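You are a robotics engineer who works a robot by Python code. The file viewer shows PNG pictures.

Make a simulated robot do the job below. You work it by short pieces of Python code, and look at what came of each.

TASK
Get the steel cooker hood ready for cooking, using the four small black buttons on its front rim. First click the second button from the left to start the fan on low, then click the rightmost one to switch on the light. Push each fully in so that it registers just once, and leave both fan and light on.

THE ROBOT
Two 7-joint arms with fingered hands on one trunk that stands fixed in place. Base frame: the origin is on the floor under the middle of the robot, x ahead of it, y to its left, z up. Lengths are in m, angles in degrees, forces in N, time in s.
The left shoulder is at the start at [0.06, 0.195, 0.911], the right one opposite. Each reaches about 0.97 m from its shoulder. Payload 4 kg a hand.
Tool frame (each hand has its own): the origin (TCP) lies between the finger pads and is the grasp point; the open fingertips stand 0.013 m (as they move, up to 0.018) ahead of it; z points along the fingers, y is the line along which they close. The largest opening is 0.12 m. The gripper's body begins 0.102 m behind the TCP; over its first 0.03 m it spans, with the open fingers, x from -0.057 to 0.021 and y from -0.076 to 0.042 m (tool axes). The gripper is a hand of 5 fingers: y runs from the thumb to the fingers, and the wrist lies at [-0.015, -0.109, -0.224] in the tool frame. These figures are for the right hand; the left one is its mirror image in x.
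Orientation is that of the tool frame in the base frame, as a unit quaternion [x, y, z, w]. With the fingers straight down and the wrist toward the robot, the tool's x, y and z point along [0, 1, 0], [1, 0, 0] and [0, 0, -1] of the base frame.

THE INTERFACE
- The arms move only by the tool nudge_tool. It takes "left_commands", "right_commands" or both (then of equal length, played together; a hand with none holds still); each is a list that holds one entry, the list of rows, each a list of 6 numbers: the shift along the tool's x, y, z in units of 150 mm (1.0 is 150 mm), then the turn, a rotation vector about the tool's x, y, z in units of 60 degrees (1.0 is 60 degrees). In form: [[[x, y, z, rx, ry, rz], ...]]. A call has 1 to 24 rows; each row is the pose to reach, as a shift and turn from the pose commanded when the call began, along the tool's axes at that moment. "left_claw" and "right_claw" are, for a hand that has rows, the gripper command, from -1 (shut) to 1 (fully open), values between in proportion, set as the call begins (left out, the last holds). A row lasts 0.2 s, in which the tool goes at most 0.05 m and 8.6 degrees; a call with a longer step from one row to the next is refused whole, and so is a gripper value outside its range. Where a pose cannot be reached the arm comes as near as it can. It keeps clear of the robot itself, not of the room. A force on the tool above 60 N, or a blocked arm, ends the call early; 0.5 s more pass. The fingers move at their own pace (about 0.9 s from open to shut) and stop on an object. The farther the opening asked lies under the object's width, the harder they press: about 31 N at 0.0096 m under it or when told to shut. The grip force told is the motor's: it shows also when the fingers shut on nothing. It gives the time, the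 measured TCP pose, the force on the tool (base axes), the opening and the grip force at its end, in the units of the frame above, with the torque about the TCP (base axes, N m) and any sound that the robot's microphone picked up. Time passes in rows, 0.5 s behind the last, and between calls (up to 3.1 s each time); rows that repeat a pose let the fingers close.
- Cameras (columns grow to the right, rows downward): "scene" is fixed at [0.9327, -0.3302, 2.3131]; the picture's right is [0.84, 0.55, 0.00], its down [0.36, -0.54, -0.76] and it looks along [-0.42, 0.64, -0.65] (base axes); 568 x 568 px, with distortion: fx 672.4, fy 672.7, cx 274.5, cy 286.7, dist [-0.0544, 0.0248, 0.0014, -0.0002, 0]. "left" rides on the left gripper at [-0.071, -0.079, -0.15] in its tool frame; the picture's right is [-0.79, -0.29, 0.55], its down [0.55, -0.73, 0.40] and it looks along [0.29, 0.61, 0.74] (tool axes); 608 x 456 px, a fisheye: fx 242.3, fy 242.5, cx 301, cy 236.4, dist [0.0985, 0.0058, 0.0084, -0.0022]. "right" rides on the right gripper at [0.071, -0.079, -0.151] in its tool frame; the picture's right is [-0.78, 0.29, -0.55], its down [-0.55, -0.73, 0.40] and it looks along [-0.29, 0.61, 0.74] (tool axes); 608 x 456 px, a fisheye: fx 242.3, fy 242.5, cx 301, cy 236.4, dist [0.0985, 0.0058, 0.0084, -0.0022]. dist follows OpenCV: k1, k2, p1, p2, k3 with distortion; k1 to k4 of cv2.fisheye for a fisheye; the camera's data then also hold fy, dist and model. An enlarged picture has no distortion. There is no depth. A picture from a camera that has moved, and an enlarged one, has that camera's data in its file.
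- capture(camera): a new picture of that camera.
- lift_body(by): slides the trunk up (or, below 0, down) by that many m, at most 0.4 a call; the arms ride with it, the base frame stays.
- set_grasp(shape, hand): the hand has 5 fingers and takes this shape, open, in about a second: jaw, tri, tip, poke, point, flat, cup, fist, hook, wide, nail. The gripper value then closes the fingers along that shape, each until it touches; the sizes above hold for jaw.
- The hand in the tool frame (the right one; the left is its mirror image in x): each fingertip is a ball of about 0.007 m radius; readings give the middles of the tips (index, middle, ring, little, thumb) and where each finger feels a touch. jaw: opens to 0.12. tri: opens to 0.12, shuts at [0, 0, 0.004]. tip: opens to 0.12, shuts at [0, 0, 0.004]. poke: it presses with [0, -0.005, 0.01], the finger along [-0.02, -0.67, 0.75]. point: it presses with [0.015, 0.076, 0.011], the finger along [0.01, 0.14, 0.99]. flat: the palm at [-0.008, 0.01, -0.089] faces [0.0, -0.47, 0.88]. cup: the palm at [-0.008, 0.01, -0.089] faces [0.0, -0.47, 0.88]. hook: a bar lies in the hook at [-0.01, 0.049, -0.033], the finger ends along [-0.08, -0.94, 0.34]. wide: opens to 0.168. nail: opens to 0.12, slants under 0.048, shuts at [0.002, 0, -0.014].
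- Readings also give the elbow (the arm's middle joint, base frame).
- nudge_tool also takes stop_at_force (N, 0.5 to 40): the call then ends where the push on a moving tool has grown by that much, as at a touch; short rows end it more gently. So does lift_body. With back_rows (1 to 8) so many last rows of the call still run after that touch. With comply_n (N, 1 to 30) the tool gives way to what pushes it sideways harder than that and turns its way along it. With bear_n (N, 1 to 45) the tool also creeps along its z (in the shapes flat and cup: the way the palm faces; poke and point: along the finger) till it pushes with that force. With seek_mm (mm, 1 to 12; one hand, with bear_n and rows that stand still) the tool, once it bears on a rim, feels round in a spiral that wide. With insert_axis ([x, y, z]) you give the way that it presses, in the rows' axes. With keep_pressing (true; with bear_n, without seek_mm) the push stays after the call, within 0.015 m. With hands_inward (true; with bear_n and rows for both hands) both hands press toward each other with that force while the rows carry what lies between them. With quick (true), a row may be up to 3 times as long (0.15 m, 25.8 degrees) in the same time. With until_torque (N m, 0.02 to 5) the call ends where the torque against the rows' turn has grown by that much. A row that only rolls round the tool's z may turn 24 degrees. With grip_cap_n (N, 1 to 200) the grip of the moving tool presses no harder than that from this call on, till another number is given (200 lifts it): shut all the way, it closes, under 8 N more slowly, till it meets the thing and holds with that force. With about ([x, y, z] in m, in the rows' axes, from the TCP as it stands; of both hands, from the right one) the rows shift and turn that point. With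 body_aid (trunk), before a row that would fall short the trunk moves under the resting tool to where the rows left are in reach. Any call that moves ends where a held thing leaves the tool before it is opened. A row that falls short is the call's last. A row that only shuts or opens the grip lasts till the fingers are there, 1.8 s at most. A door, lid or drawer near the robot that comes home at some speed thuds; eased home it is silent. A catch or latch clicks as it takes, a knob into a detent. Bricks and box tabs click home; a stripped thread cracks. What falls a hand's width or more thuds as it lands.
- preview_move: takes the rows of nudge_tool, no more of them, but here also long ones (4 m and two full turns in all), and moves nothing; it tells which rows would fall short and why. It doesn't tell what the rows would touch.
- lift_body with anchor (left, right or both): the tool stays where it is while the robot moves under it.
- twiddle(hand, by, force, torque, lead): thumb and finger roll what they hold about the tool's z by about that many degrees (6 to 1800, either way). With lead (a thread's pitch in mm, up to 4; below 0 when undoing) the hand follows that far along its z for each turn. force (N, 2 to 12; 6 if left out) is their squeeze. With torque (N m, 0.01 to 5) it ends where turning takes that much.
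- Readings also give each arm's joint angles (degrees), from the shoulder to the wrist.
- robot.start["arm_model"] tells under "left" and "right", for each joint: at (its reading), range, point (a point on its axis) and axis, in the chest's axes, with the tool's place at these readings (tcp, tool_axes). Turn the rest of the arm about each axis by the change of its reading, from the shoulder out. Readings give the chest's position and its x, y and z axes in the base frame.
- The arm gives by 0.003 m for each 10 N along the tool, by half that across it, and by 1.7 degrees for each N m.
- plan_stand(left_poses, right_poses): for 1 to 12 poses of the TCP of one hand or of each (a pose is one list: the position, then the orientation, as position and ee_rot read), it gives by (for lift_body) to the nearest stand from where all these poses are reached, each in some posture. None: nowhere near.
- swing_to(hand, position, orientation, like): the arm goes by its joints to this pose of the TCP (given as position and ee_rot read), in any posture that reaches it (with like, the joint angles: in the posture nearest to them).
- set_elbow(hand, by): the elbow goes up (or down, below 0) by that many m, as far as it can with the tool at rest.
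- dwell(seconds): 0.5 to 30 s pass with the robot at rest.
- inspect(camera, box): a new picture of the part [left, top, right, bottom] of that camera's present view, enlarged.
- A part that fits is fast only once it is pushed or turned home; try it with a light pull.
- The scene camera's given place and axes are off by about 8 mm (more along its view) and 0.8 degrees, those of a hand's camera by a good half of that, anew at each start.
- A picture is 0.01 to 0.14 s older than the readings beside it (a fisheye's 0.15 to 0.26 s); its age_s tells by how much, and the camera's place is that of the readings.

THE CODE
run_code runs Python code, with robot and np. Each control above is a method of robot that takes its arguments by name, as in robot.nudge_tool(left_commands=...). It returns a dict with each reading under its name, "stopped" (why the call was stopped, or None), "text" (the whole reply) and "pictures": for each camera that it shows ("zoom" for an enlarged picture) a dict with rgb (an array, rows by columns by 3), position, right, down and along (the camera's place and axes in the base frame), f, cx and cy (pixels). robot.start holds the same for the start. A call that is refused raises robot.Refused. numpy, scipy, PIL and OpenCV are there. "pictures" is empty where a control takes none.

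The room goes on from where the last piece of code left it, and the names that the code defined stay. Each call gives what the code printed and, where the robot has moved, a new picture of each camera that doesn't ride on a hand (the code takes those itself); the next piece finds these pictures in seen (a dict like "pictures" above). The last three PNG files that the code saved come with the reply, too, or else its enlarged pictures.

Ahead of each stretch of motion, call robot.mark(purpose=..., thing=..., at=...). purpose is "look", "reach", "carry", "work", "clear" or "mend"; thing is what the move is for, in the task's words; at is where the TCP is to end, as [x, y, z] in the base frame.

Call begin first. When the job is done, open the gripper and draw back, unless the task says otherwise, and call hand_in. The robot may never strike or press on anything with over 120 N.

Request:
begin()

```text
The code runs in /workdir/runs/start0.
t: 0.0
left_position: [0.5788, 0.1933, 1.2651]
left_ee_rot: [0.707, 0.707, -0.001, -0.001]
left_contact_force: [0.0, -0.2, -0.8]
left_moment: [0.0, 0.0, 0.0]
left_finger_gap: 0.1197
left_gripper_force: 0.0
left_shape: jaw
left_fingertips: [[-0.0061, 0.0671, 0.0048], [0.0115, 0.0669, 0.0048], [0.0278, 0.0676, -0.0006], [0.0421, 0.0688, -0.0179], [-0.0003, -0.0674, 0.0019]]
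left_joint angles: [-25.1, 22.4, 12.6, 38.8, -39.9, 93.6, 17.1]
left_elbow: [0.2095, 0.2283, 1.2299]
right_position: [0.5771, -0.1949, 1.2369]
right_ee_rot: [0.707, 0.708, -0.001, -0.001]
right_contact_force: [0.5, 0.5, 0.4]
right_moment: [0.04, 0.0, 0.0]
right_finger_gap: 0.1198
right_gripper_force: 0.1
right_shape: jaw
right_fingertips: [[0.0056, 0.0671, 0.0056], [-0.0106, 0.0671, 0.0046], [-0.0278, 0.0684, -0.0005], [-0.0435, 0.0691, -0.0182], [-0.0002, -0.0676, 0.0023]]
right_joint angles: [-24.2, 16.0, 9.3, 53.4, -36.3, 85.7, 20.3]
right_elbow: [0.1775, -0.2485, 1.2409]
trunk travel left (down, up): [-0.333, 0.257]
chest position: [0.0026, -0.0007, 0.9102]
chest axes: [[1.0, 0.0, -0.0017], [0.0, 1.0, 0.0], [0.0017, 0.0, 1.0]]
at 0 s; pictures: scene
```

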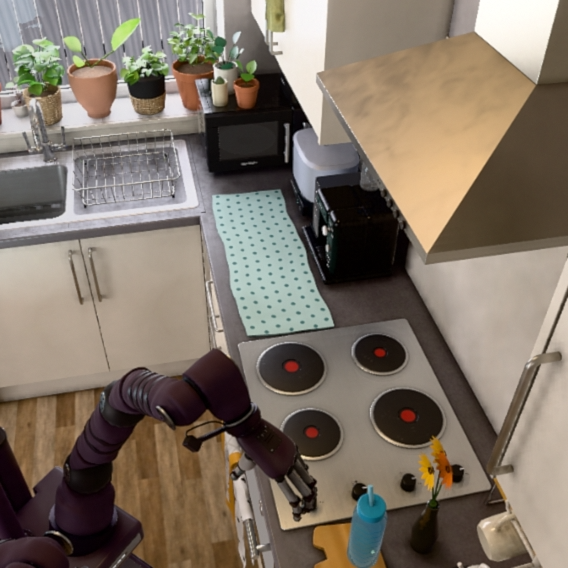

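```python
import numpy as np, json
from PIL import Image
s=robot.start
print({k:v for k,v in s.items() if k not in('pictures','text')})
for k,v in s['pictures'].items(): print(k,{a:b for a,b in v.items() if a!='rgb'})
z=robot.inspect(camera='scene',box=[330,140,450,260])
Image.fromarray(z['pictures']['zoom']['rgb']).save('z.png')
print({a:b for a,b in z['pictures']['zoom'].items() if a!='rgb'})
L=robot.capture(camera='left');R=robot.capture(camera='right')
Image.fromarray(L['pictures']['left']['rgb']).save('l.png');Image.fromarray(R['pictures']['right']['rgb']).save('r.png')
print({a:b for a,b in L['pictures']['left'].items() if a!='rgb'})
print({a:b for a,b in R['pictures']['right'].items() if a!='rgb'})
```

```text
{'stopped': None, 't': 0.0, 'left_position': [0.5788, 0.1933, 1.2651], 'left_ee_rot': [0.707, 0.707, -0.001, -0.001], 'left_contact_force': [0.0, -0.2, -0.8], 'left_moment': [0.0, 0.0, 0.0], 'left_finger_gap': 0.1197, 'left_gripper_force': 0.0, 'left_shape': 'jaw', 'left_fingertips': [[-0.0061, 0.0671, 0.0048], [0.0115, 0.0669, 0.0048], [0.0278, 0.0676, -0.0006], [0.0421, 0.0688, -0.0179], [-0.0003, -0.0674, 0.0019]], 'left_joint angles': [-25.1, 22.4, 12.6, 38.8, -39.9, 93.6, 17.1], 'left_elbow': [0.2095, 0.2283, 1.2299], 'right_position': [0.5771, -0.1949, 1.2369], 'right_ee_rot': [0.707, 0.708, -0.001, -0.001], 'right_contact_force': [0.5, 0.5, 0.4], 'right_moment': [0.04, 0.0, 0.0], 'right_finger_gap': 0.1198, 'right_gripper_force': 0.1, 'right_shape': 'jaw', 'right_fingertips': [[0.0056, 0.0671, 0.0056], [-0.0106, 0.0671, 0.0046], [-0.0278, 0.0684, -0.0005], [-0.0435, 0.0691, -0.0182], [-0.0002, -0.0676, 0.0023]], 'right_joint angles': [-24.2, 16.0, 9.3, 53.4, -36.3, 85.7, 20.3], 'right_elbow': [0.1775, -0.2485, 1.2409], 'trunk travel left (down, up)':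 [-0.333, 0.257], 'chest position': [0.0026, -0.0007, 0.9102], 'chest axes': [[1.0, 0.0, -0.0017], [0.0, 1.0, 0.0], [0.0017, 0.0, 1.0]], 'arm_model': {'left': {'at': [-25.08, 22.39, 12.59, 38.83, -39.89, 93.64, 17.08], 'range': [[-129.0, 129.0], [-84.0, 118.0], [-147.0, 147.0], [2.0, 147.0], [-164.0, 164.0], [-115.0, 115.0], [-172.0, 172.0]], 'point': [[0.0587, 0.1377, -0.1557], [0.0584, 0.1947, 0.0004], [0.0947, 0.2122, 0.0981], [0.2067, 0.2276, 0.3205], [0.2753, 0.2181, 0.4176], [0.4642, 0.2097, 0.5798], [0.5065, 0.2097, 0.524]], 'axis': [[-0.0016, 0.3429, 0.9394], [0.4244, 0.8508, -0.3099], [-0.3434, -0.1654, -0.9245], [0.5969, 0.7216, -0.3508], [-0.7222, 0.2927, -0.6267], [0.2339, 0.956, 0.177], [-0.6038, 0.0001, 0.7971]], 'slides': [False, False, False, False, False, False, False], 'tcp': [0.5734, 0.1947, 0.3564], 'tool_axes': [[-0.0002, 1.0, -0.0003], [1.0, 0.0002, 0.0025], [0.0025, -0.0003, -1.0]]}, 'right': {'at': [-24.16, 16.03, 9.26, 53.42, -36.33, 85.65, 20.28], 'range': [[-129.0, 129.0], [-84.0, 118.0], [-147.0, 147.0], [2.0, 147.0], [-164.0, 164.0], [-115.0, 115.0], [-172.0, 172.0]], 'point': [[0.0587, -0.1376, -0.1557], [0.0584, -0.1946, 0.0004], [0.0849, -0.2182, 0.1], [0.1768, -0.2508, 0.3296], [0.256, -0.2319, 0.4168], [0.4642, -0.2096, 0.5516], [0.5065, -0.2096, 0.4958]], 'axis': [[0.0016, 0.3429, -0.9394], [-0.4098, 0.8571, 0.3121], [0.2504, -0.2234, 0.9421], [-0.5457, 0.7712, 0.3279], [0.7914, 0.3456, 0.5043], [-0.2764, 0.938, -0.2092], [0.6037, 0.0001, -0.7972]], 'slides': [False, False, False, False, False, False, False], 'tcp': [0.5734, -0.1946, 0.3282], 'tool_axes': [[-0.0001, 1.0, 0.0001], [1.0, 0.0001, 0.0024], [0.0024, 0.0001, -1.0]]}}}
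scene {'position': array([ 0.9327, -0.3302,  2.3131]), 'right': array([0.8372, 0.5469, 0.    ]), 'down': array([ 0.3551, -0.5436, -0.7605]), 'along': array([-0.4159,  0.6367, -0.6493]), 'f': 672.4, 'cx': 274.5, 'cy': 286.7, 'fy': 672.7, 'dist': array([-0.0544,  0.0248,  0.0014, -0.0002,  0.    ]), 'model': 'radial', 'age_s': 0.068}
right {'position': array([ 0.4994, -0.1236,  1.3868]), 'right': array([ 0.2925, -0.7849,  0.5462]), 'down': array([-0.735 , -0.55  , -0.3967]), 'along': array([ 0.6118, -0.2854, -0.7378]), 'f': 242.3, 'cx': 301.0, 'cy': 236.4, 'fy': 242.5, 'dist': array([ 0.0985,  0.0058,  0.0084, -0.0022]), 'model': 'fisheye', 'age_s': 0.189}
left {'position': array([0.4993, 0.1238, 1.4154]), 'right': array([-0.2917, -0.7857, -0.5455]), 'down': array([-0.7351,  0.549 , -0.3976]), 'along': array([ 0.612 ,  0.285 , -0.7377]), 'f': 242.3, 'cx': 301.0, 'cy': 236.4, 'fy': 242.5, 'dist': array([ 0.0985,  0.0058,  0.0084, -0.0022]), 'model': 'fisheye', 'age_s': 0.216}
{'position': array([ 0.9327, -0.3302,  2.3131]), 'right': array([0.8372, 0.5469, 0.    ]), 'down': array([ 0.3551, -0.5436, -0.7605]), 'along': array([-0.4159,  0.6367, -0.6493]), 'f': 3151.4, 'cx': -260.5, 'cy': 692.7, 'age_s': 0.068}
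{'position': array([0.4993, 0.1238, 1.4154]), 'right': array([-0.2917, -0.7857, -0.5455]), 'down': array([-0.7351,  0.549 , -0.3976]), 'along': array([ 0.612 ,  0.285 , -0.7377]), 'f': 242.3, 'cx': 301.0, 'cy': 236.4, 'fy': 242.5, 'dist': array([ 0.0985,  0.0058,  0.0084, -0.0022]), 'model': 'fisheye', 'age_s': 0.216}
{'position': array([ 0.4994, -0.1236,  1.3868]), 'right': array([ 0.2925, -0.7849,  0.5462]), 'down': array([-0.735 , -0.55  , -0.3967]), 'along': array([ 0.6118, -0.2854, -0.7378]), 'f': 242.3, 'cx': 301.0, 'cy': 236.4, 'fy': 242.5, 'dist': array([ 0.0985,  0.0058,  0.0084, -0.0022]), 'model': 'fisheye', 'age_s': 0.189}
at 0 s; pictures: z.png, l.png, r.png
```

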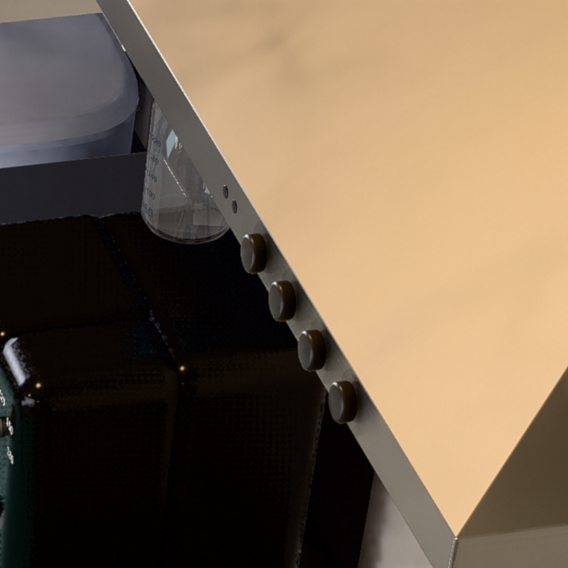

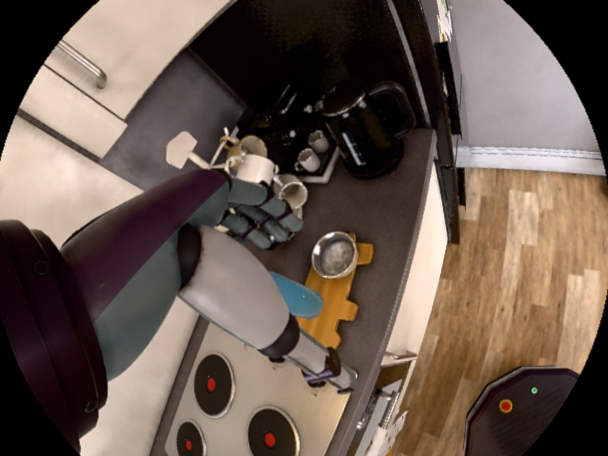

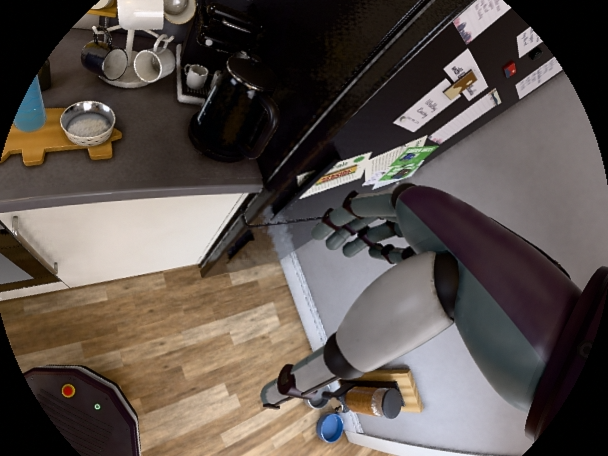

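```python
import cv2
from scipy.spatial.transform import Rotation as Rot
def ray(p,u,v):
    m=p.get('model')
    K=np.array([[p['f'],0,p['cx']],[0,p.get('fy',p['f']),p['cy']],[0,0,1.]])
    pt=np.array([[[u,v]]],float)
    if m=='fisheye': x,y=cv2.fisheye.undistortPoints(pt,K,np.array(p['dist'],float))[0,0]
    elif m=='radial': x,y=cv2.undistortPoints(pt,K,np.array(p['dist'],float))[0,0]
    else: x,y=(u-p['cx'])/p['f'],(v-p['cy'])/p['f']
    d=np.array(p['along'])+x*np.array(p['right'])+y*np.array(p['down'])
    return np.array(p['position'],float),d/np.linalg.norm(d)
def proj(p,X):
    X=np.array(X,float)-p['position']
    c=np.array([X@p['right'],X@p['down'],X@p['along']])
    K=np.array([[p['f'],0,p['cx']],[0,p.get('fy',p['f']),p['cy']],[0,0,1.]])
    m=p.get('model')
    if m=='fisheye':
        r=np.hypot(c[0],c[1]);th=np.arctan2(r,c[2]);k=p['dist']
        td=th*(1+k[0]*th**2+k[1]*th**4+k[2]*th**6+k[3]*th**8)
        return np.array([K[0,0]*td*c[0]/r+K[0,2],K[1,1]*td*c[1]/r+K[1,2]])
    if m=='radial': return cv2.projectPoints(c[None],np.zeros(3),np.zeros(3),K,np.array(p['dist'],float))[0][0,0]
    return np.array([p['f']*c[0]/c[2]+p['cx'],p['f']*c[1]/c[2]+p['cy']])
def atz(p,u,v,z):
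    o,d=ray(p,u,v);return o+d*(z-o[2])/d[2]
def tri(rs):
    A=np.zeros((3,3));b=np.zeros(3)
    for o,d in rs:
        M=np.eye(3)-np.outer(d,d);A+=M;b+=M@o
    X=np.linalg.solve(A,b)
    return X,[round(float(np.linalg.norm(np.cross(X-o,d))),4) for o,d in rs]
np.set_printoptions(precision=4,suppress=True)
S=s['pictures']['scene'];PL=L['pictures']['left'];PR=R['pictures']['right'];Z0=z['pictures']['zoom']
Image.fromarray(S['rgb']).resize((1136,1136),Image.LANCZOS).save('s2.png')
Image.fromarray(PL['rgb']).resize((1216,912),Image.LANCZOS).save('l2.png')
Z1=robot.inspect(camera='scene',box=[284,0,568,284])['pictures']['zoom']
Image.fromarray(Z1['rgb']).save('z1.png')
for z_ in (1.5,1.6,1.7,1.8):
    print(z_,atz(S,317,73,z_),atz(S,427,254,z_),atz(S,475,32,z_))
for uv in [(239,343),(407,319),(491,488),(281,529)]:
    print(atz(S,*uv,0.9))
```

```text
1.5 [-0.0209  1.3627  1.5   ] [0.6102 0.716  1.5   ] [0.2517 1.9691 1.5   ]
1.6 [0.0963 1.1545 1.6   ] [0.6499 0.5874 1.6   ] [0.3355 1.6863 1.6   ]
1.7 [0.2136 0.9463 1.7   ] [0.6896 0.4587 1.7   ] [0.4192 1.4035 1.7   ]
1.8 [0.3309 0.7381 1.8   ] [0.7292 0.33   1.8   ] [0.503  1.1207 1.8   ]
[0.0797 0.7843 0.9   ]
[0.4516 1.1503 0.9   ]
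[0.8736 0.7157 0.9   ]
[0.5061 0.3502 0.9   ]
at 0 s; pictures: s2.png, l2.png, z1.png
```

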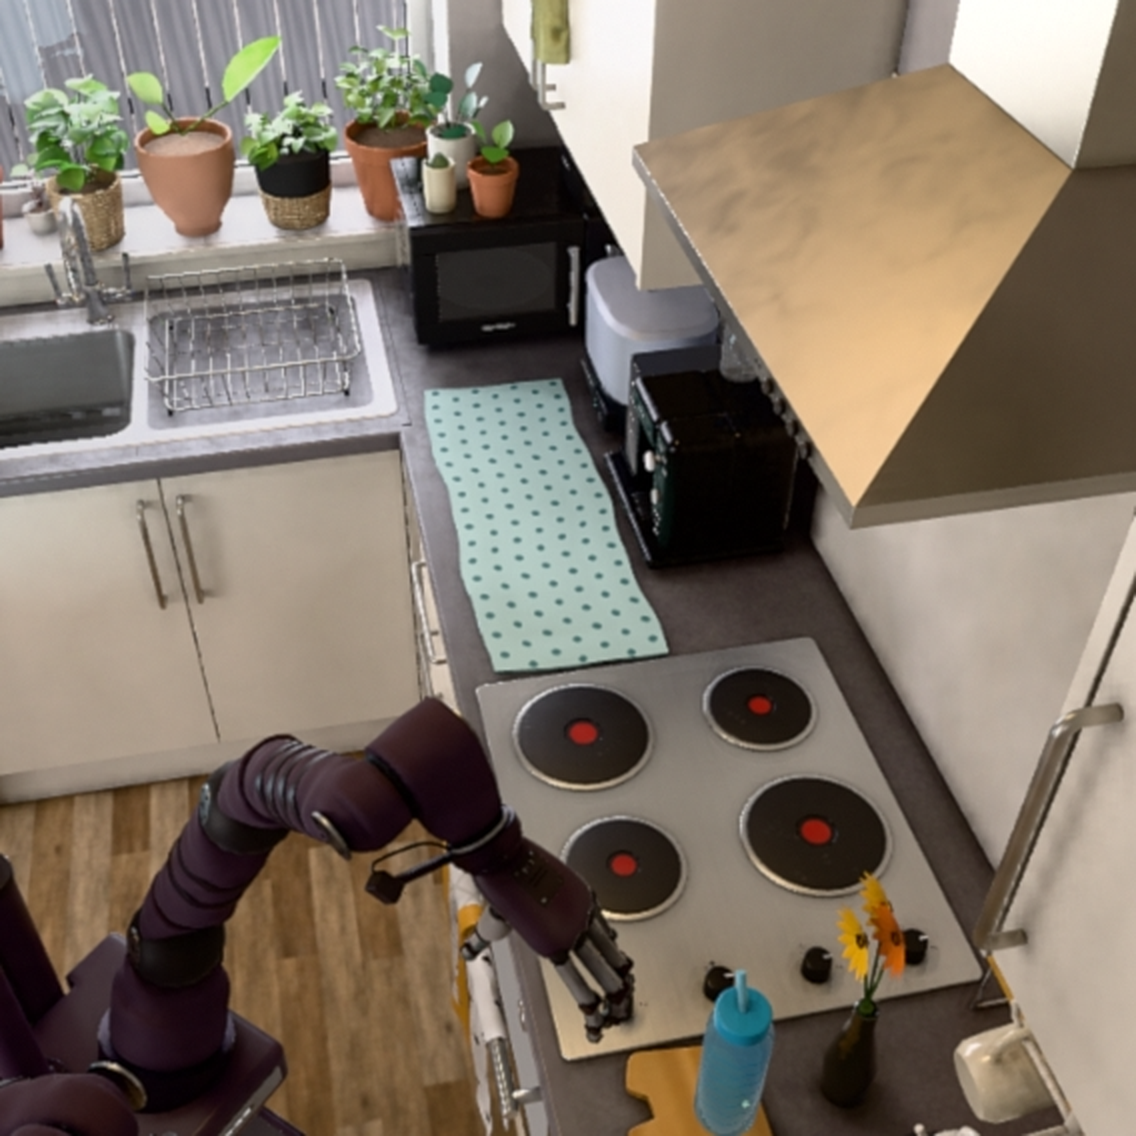

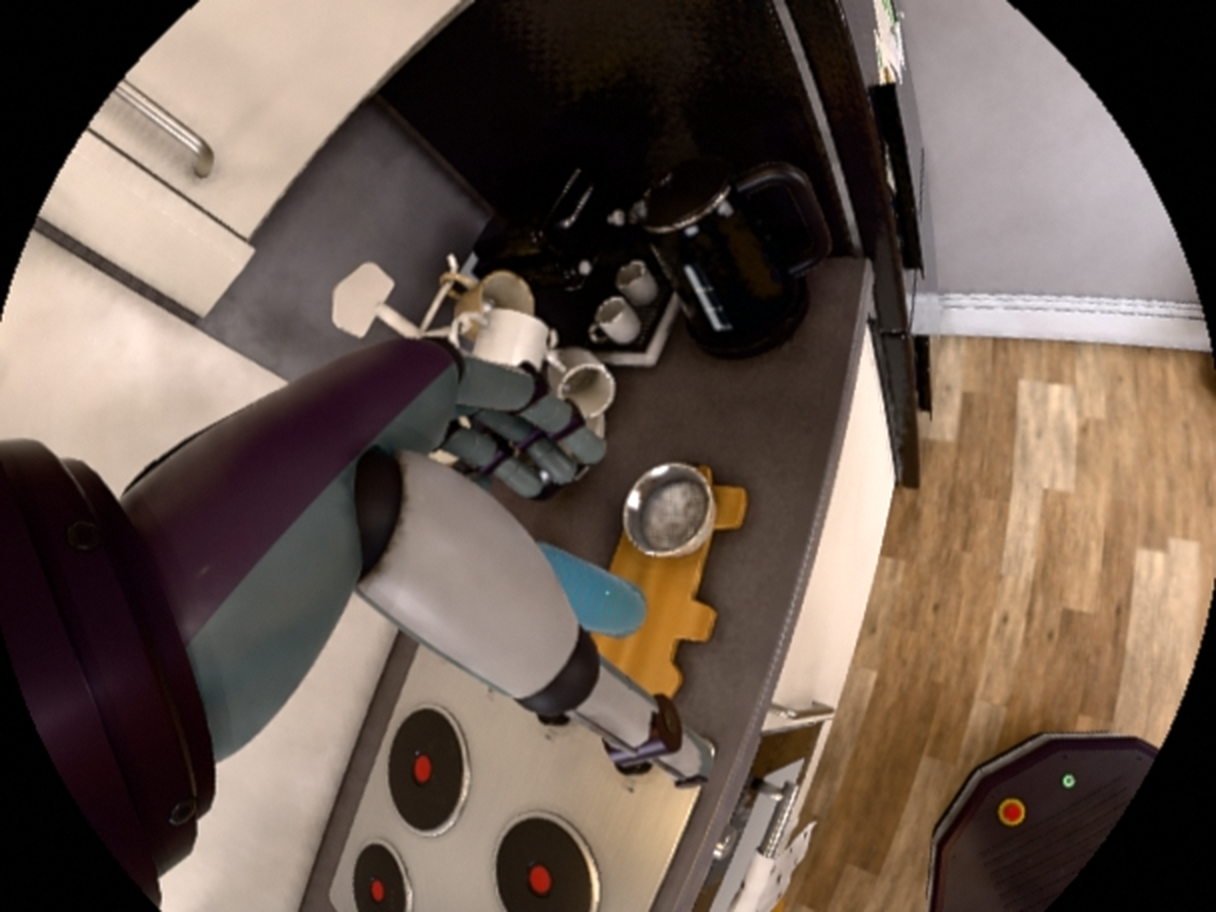

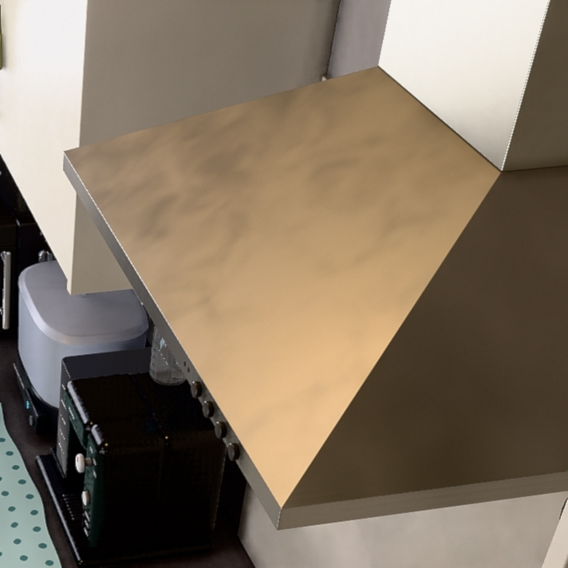

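```python
def h(uv): return (uv[0]/2-0.25,uv[1]/2-0.25)
for a,b in [((815,832),(422,768)),((623,864),(540,879)),((760,705),(377,889)),((565,1060),(714,742))]:
    print(tri([ray(S,*h(a)),ray(PL,*h(b))]))
print('cab corner',tri([ray(S,*h((985,950))),ray(PL,*h((253,247)))]))
print('cab handle',tri([ray(S,*h((985,943))),ray(PL,*h((203,152)))]))
# wall/counter line
for uv in [(810,540),(900,720),(990,875)]:
    print(atz(S,*h(uv),0.9))
n=np.array([0.707,0.707,0]);t=np.array([0.707,-0.707,0])
for z_ in (1.55,1.6,1.65,1.7):
    A=atz(Z1,65,151,z_);B=atz(Z1,281,509,z_);C=atz(Z1,567,470,z_)
    print(z_,A,B,C,np.linalg.norm(A-B),np.degrees(np.arctan2(*(B-A)[1::-1])),np.degrees(np.arctan2(*(C-B)[1::-1])),A@n,B@n,A@t,B@t)
for uv in [(239,343),(407,319),(491,488),(281,529)]:
    X=atz(S,*uv,0.9);print(X@n,X@t)
```

```text
(array([0.6316, 0.7554, 0.9397]), [0.0185, 0.0185])
(array([0.4522, 0.5759, 0.9427]), [0.0187, 0.0187])
(array([0.4706, 0.9398, 0.9216]), [0.0199, 0.0199])
(array([0.5373, 0.2918, 0.9978]), [0.0105, 0.0105])
cab corner (array([0.8946, 0.3419, 1.4126]), [0.0157, 0.0157])
cab handle (array([0.8949, 0.3005, 1.4794]), [0.0123, 0.0123])
[0.3443 1.3668 0.9   ]
[0.6275 1.0607 0.9   ]
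[0.8301 0.8662 0.9   ]
1.55 [0.0365 1.2599 1.55  ] [0.6299 0.6513 1.55  ] [0.8398 0.863  1.55  ] 0.8501078939036347 -45.72468141972895 45.25848661079921 0.9165469518081684 0.9057966322188347 -0.8649959785855065 -0.015084447007216381
1.6 [0.0952 1.1557 1.6   ] [0.6498 0.587  1.6   ] [0.8459 0.7848 1.6   ] 0.7944069442310074 -45.72468141972893 45.25848661079916 0.8844031009492921 0.8743571660794799 -0.749816691559854 0.04440675643972481
1.65 [0.1539 1.0516 1.65  ] [0.6696 0.5226 1.65  ] [0.852  0.7067 1.65  ] 0.7387059945583804 -45.724681419728924 45.25848661079916 0.8522592500904159 0.842917699940125 -0.6346374045342019 0.10389795988666567
1.7 [0.2126 0.9474 1.7   ] [0.6894 0.4583 1.7   ] [0.8581 0.6285 1.7   ] 0.6830050448857534 -45.72468141972893 45.25848661079919 0.8201153992315398 0.81147823380077 -0.5194581175085495 0.16338916333360706
0.6108404372378297 -0.49820708508133066
1.1325773542439002 -0.49399717247349334
1.1237007869194555 0.1116394049864462
0.6053718653462422 0.1102022303315756
at 0 s; pictures: none, as the robot has not moved
```

```python
btn_px=[(249,254),(277,302),(308,351),(338,403)]
for z_ in (1.6,1.65,1.7,1.75):
    B=[atz(Z0,*p,z_) for p in btn_px]
    print(z_,B[1],B[3],[ (round(b@n,3),round(b@t,3)) for b in B])
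az=np.radians(44.6)
n=np.array([np.cos(az),np.sin(az),0]);t=np.array([np.sin(az),-np.cos(az),0]);up=np.array([0,0,1.])
def Rtool(pitch=0,yaw=0,roll=0):
    R0=np.column_stack([-t,up,n])
    return (Rot.from_rotvec(up*np.radians(yaw))*Rot.from_rotvec(t*np.radians(pitch))*Rot.from_rotvec(n*np.radians(roll))*Rot.from_matrix(R0))
tipL=np.array([-0.015,0.076,0.011])
def pose(tip,R): return list(np.array(tip)-R.apply(tipL))+list(R.as_quat())
R1=Rtool()
for zz in (1.6,1.7):
    B=[atz(Z0,*p,zz) for p in btn_px]
    ps=[pose(B[1]+0.01*n,R1),pose(B[3]+0.01*n,R1),pose(B[1]-0.18*n,R1)]
    print(np.array(ps))
    print(robot.plan_stand(left_poses=[[float(a) for a in p] for p in ps])['text'])
def rows_to(cur_p,cur_R,poses):
    out=[]
    for p,R in poses:
        d=cur_R.inv().apply(np.array(p)-cur_p)/0.15
        r=np.degrees((cur_R.inv()*R).as_rotvec())/60
        out.append([float(a) for a in list(d)+list(r)])
    return out
p0=np.array(s['left_position']);R0=Rot.from_quat(s['left_ee_rot'])
tip1=0.64*n+0.0*t+1.63*up
p1=tip1-R1.apply(tipL)
print(p1,robot.preview_move(left_commands=[rows_to(p0,R0,[(p1,R1)])])['text'])
```

```text
1.6 [0.5252 0.6943 1.6   ] [0.5763 0.6428 1.6   ] [(np.float64(0.863), np.float64(-0.156)), (np.float64(0.862), np.float64(-0.12)), (np.float64(0.863), np.float64(-0.083)), (np.float64(0.862), np.float64(-0.047))]
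1.65 [0.5538 0.6225 1.65  ] [0.6013 0.5746 1.65  ] [(np.float64(0.832), np.float64(-0.083)), (np.float64(0.832), np.float64(-0.049)), (np.float64(0.832), np.float64(-0.015)), (np.float64(0.831), np.float64(0.019))]
1.7 [0.5824 0.5506 1.7   ] [0.6263 0.5063 1.7   ] [(np.float64(0.802), np.float64(-0.009)), (np.float64(0.801), np.float64(0.022)), (np.float64(0.801), np.float64(0.053)), (np.float64(0.801), np.float64(0.085))]
1.75 [0.6109 0.4788 1.75  ] [0.6513 0.4381 1.75  ] [(np.float64(0.771), np.float64(0.064)), (np.float64(0.77), np.float64(0.093)), (np.float64(0.771), np.float64(0.122)), (np.float64(0.77), np.float64(0.151))]
[[0.514  0.7043 1.524  0.2729 0.6523 0.6523 0.2729]
 [0.5651 0.6528 1.524  0.2729 0.6523 0.6523 0.2729]
 [0.3787 0.5709 1.524  0.2729 0.6523 0.6523 0.2729]]
by: 0.2
[[0.5711 0.5606 1.624  0.2729 0.6523 0.6523 0.2729]
 [0.6151 0.5163 1.624  0.2729 0.6523 0.6523 0.2729]
 [0.4358 0.4272 1.624  0.2729 0.6523 0.6523 0.2729]]
by: 0.2
[0.4373 0.4523 1.554 ] every row is in reach
left fingertips at the last pose, as now bent (base frame): [[0.442, 0.453, 1.621], [0.43, 0.465, 1.621], [0.414, 0.474, 1.622], [0.391, 0.472, 1.622], [0.436, 0.455, 1.487]]
at 0 s; pictures: scene
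```

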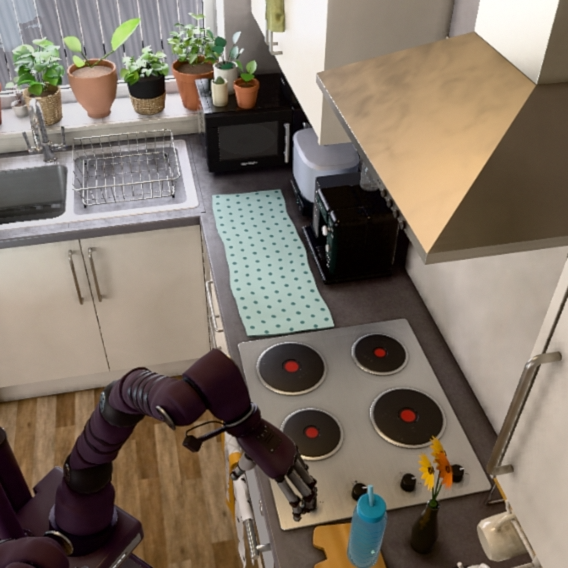

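```python
robot.mark(purpose='reach',thing='second button from the left on the cooker hood',at=[float(a) for a in p1])
r=robot.lift_body(by=0.2)
r=robot.set_grasp(shape='point',hand='left')
print(r['text'])
p0=np.array(r['left_position']);R0=Rot.from_quat(r['left_ee_rot'])
from scipy.spatial.transform import Slerp
def path(pa,Ra,pb,Rb,N):
    sl=Slerp([0,1],Rot.concatenate([Ra,Rb]))
    u=np.arange(1,N+1)/N
    w=0.5*u+0.5*(3*u**2-2*u**3)
    return [(pa+(pb-pa)*a,sl(a)) for a in w]
print(np.degrees((R0.inv()*R1).magnitude()),np.linalg.norm(p1-p0))
rows=rows_to(p0,R0,path(p0,R0,p1,R1,16))
print(robot.preview_move(left_commands=[rows])['text'])
```

```text
t: 4.6
left_position: [0.5779, 0.1948, 1.4631]
left_ee_rot: [0.707, 0.707, -0.001, -0.001]
left_contact_force: [-0.9, 0.2, 0.2]
left_moment: [0.01, 0.0, 0.01]
left_finger_gap: 0.0
left_gripper_force: 0.0
left_shape: point
left_fingertips: [[-0.0151, 0.0787, 0.0025], [0.0084, -0.0122, -0.0658], [0.0237, -0.0152, -0.0677], [0.0374, -0.0128, -0.0752], [-0.02, 0.0502, -0.0307]]
left_joint angles: [-25.3, 22.6, 12.3, 38.3, -39.8, 93.9, 16.9]
left_elbow: [0.2087, 0.2261, 1.4301]
right_position: [0.5769, -0.1955, 1.4364]
right_ee_rot: [0.707, 0.708, -0.001, -0.001]
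right_contact_force: [-0.1, 0.4, 0.1]
right_moment: [0.04, 0.02, 0.0]
right_finger_gap: 0.1199
right_gripper_force: 0.1
right_shape: jaw
right_fingertips: [[0.0056, 0.0671, 0.0056], [-0.0106, 0.0671, 0.0046], [-0.0278, 0.0684, -0.0005], [-0.0435, 0.0691, -0.0182], [-0.0002, -0.0676, 0.0023]]
right_joint angles: [-24.1, 16.1, 9.5, 53.2, -36.4, 85.8, 20.2]
right_elbow: [0.1806, -0.2504, 1.437]
trunk travel left (down, up): [-0.533, 0.057]
chest position: [0.0013, -0.001, 1.1095]
chest axes: [[1.0, 0.0, -0.0017], [0.0, 1.0, 0.0], [0.0017, 0.0, 1.0]]
98.41885129870015 0.3071583463888362
every row is in reach
left fingertips at the last pose, as now bent (base frame): [[0.448, 0.444, 1.635], [0.382, 0.412, 1.543], [0.37, 0.421, 1.54], [0.356, 0.426, 1.542], [0.427, 0.416, 1.606]]
at 5 s; pictures: scene
```

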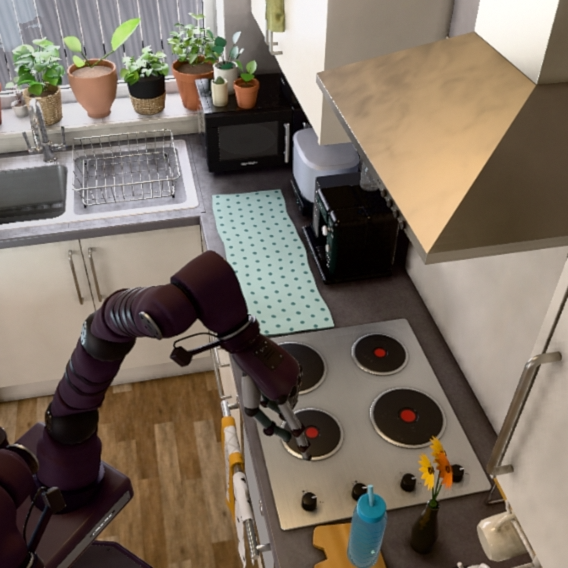

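```python
def tipw(r,i=0):
    return np.array(r['left_position'])+Rot.from_quat(r['left_ee_rot']).apply(r['left_fingertips'][i])
def zoom_at(X,half=47,cam='scene',P=None):
    u,v=proj(P or S,X)
    W,H=(568,568) if cam=='scene' else (608,456)
    u=min(max(u,half),W-half);v=min(max(v,half),H-half)
    return robot.inspect(camera=cam,box=[int(u-half),int(v-half),int(u+half),int(v+half)])['pictures']['zoom']
def save(P,name,marks=(),k=1):
    im=np.ascontiguousarray(P['rgb']).copy()
    if k!=1: im=cv2.resize(im,None,fx=k,fy=k,interpolation=cv2.INTER_CUBIC)
    for X in marks:
        u,v=proj(P,X);cv2.drawMarker(im,(int(round((u+.5)*k-.5)),int(round((v+.5)*k-.5))),(0,255,0),cv2.MARKER_CROSS,10,1)
    Image.fromarray(im).save(name)
rA=r;ZA=zoom_at(tipw(rA));save(ZA,'za.png',[tipw(rA),tipw(rA,4)]);print(proj(ZA,tipw(rA)))
r=robot.nudge_tool(left_commands=[rows])
print(r['text'])
rB=r;ZB=zoom_at(tipw(rB));save(ZB,'zb.png',[tipw(rB),tipw(rB,4)]);print(proj(ZB,tipw(rB)))
LB=robot.capture(camera='left')['pictures']['left'];save(LB,'lb.png',[tipw(rB)],2)
```

```text
[287.6743 284.4618]
t: 9.6
left_position: [0.4374, 0.4529, 1.5562]
left_ee_rot: [0.273, 0.659, 0.647, 0.27]
left_contact_force: [-0.3, -0.4, 0.5]
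left_moment: [0.01, 0.02, -0.02]
left_finger_gap: 0.0
left_gripper_force: 0.0
left_shape: point
left_fingertips: [[-0.0143, 0.0755, 0.0049], [0.0098, -0.0106, -0.0693], [0.0241, -0.0131, -0.0745], [0.0357, -0.0116, -0.0793], [-0.0204, 0.0458, -0.0297]]
left_joint angles: [-27.8, -33.3, -22.9, 125.2, -163.9, 62.7, 113.0]
left_elbow: [-0.077, 0.3864, 1.3725]
right_position: [0.5775, -0.1946, 1.4362]
right_ee_rot: [0.707, 0.708, -0.001, -0.001]
right_contact_force: [1.3, 0.0, -0.8]
right_moment: [0.01, -0.01, 0.02]
right_finger_gap: 0.1199
right_gripper_force: 0.0
right_shape: jaw
right_fingertips: [[0.0056, 0.0671, 0.0056], [-0.0106, 0.0671, 0.0046], [-0.0278, 0.0684, -0.0005], [-0.0435, 0.0691, -0.0182], [-0.0002, -0.0676, 0.0023]]
right_joint angles: [-24.0, 16.2, 9.4, 53.2, -36.4, 85.8, 20.2]
right_elbow: [0.1795, -0.2497, 1.4393]
left joints allow a turn about the tool's z of: [0.0, -80.0]
trunk travel left (down, up): [-0.533, 0.057]
chest position: [0.0006, 0.0012, 1.1105]
chest axes: [[1.0, -0.0001, -0.0009], [0.0001, 1.0, -0.0006], [0.0009, 0.0006, 1.0]]
[288.6176 285.9851]
at 10 s; pictures: scene, za.png, zb.png, lb.png
```

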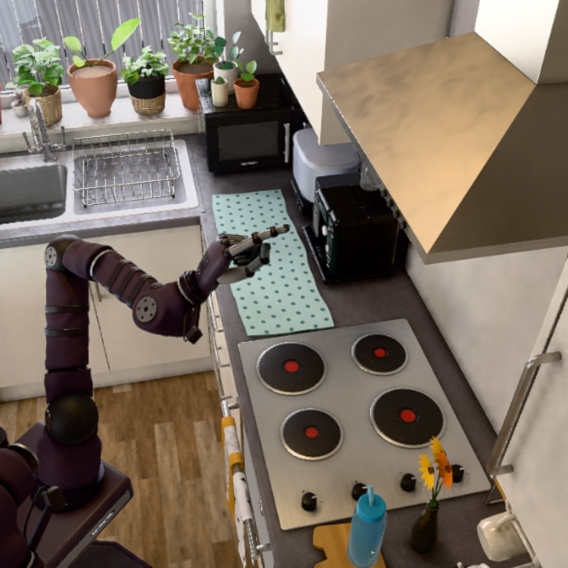

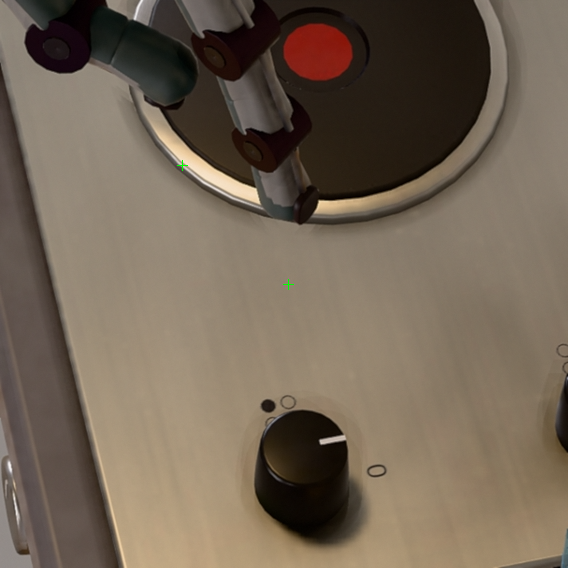

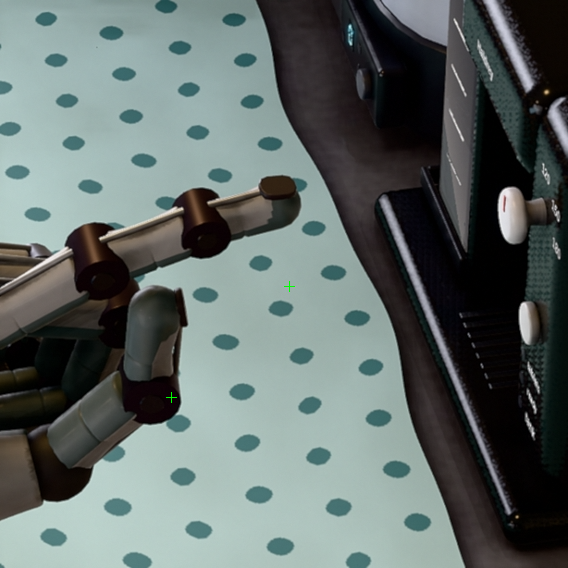

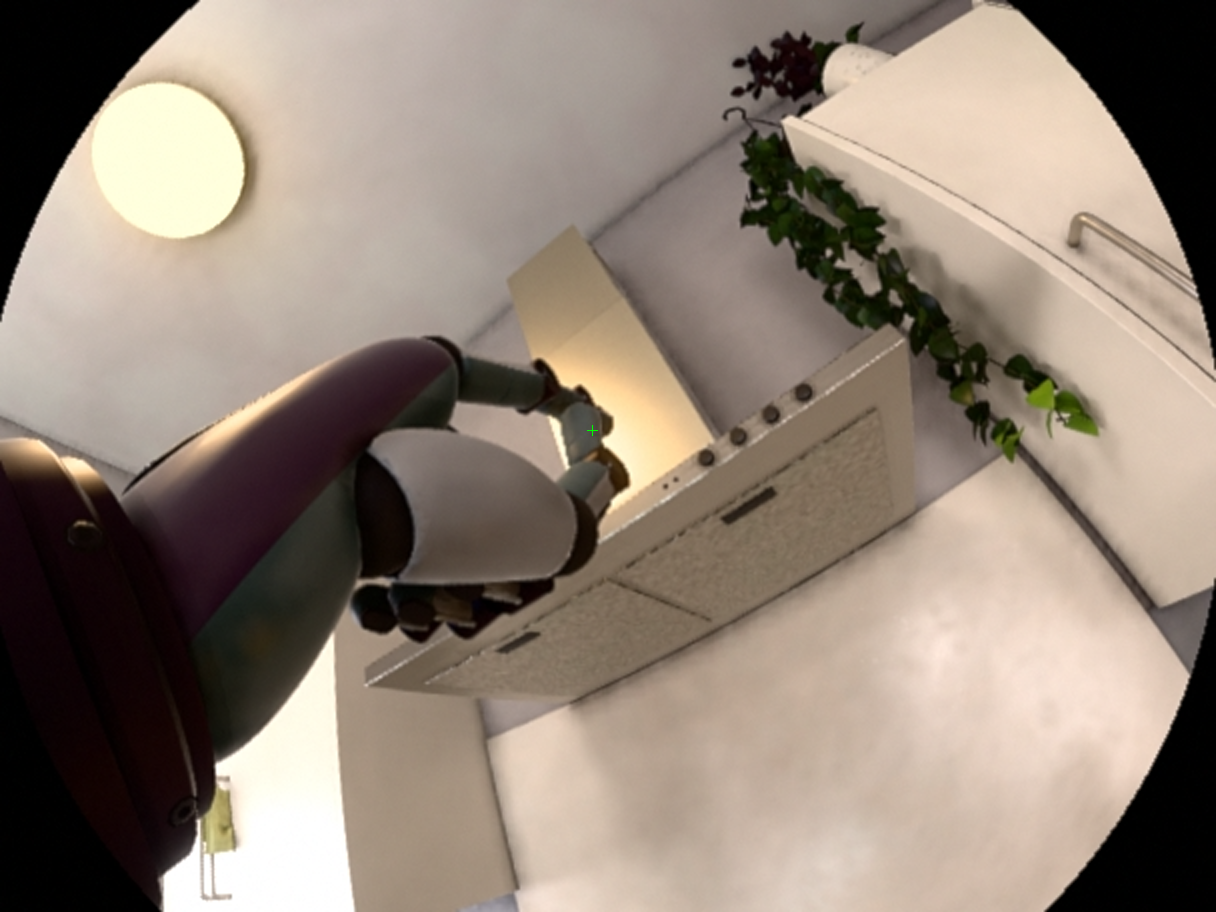

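```python
LZ=robot.inspect(camera='left',box=[275,160,425,272])['pictures']['zoom'];save(LZ,'lz.png',[tipw(rB),tipw(rB,4)],2)
print({a:b for a,b in LZ.items() if a!='rgb'},LZ['rgb'].shape,proj(LZ,tipw(rB)))
ZS=robot.inspect(camera='scene',box=[345,160,439,254])['pictures']['zoom'];save(ZS,'zs.png',[],2)
ZB2=zoom_at(tipw(rB));save(ZB2,'zb.png',[tipw(rB),tipw(rB,4)],2)
rr=robot.capture(camera='left');print(rr['text'])
```

```text
{'position': array([0.38  , 0.2934, 1.4796]), 'right': array([ 0.9383, -0.1747, -0.2984]), 'down': array([-0.1142,  0.658 , -0.7444]), 'along': array([0.3264, 0.7325, 0.5974]), 'f': 908.5, 'cx': 99.8, 'cy': 388.8, 'age_s': 0.196} (608, 608, 3) [ 80.0579 308.2551]
taken
at 10 s; pictures: lz.png, zs.png, zb.png
```

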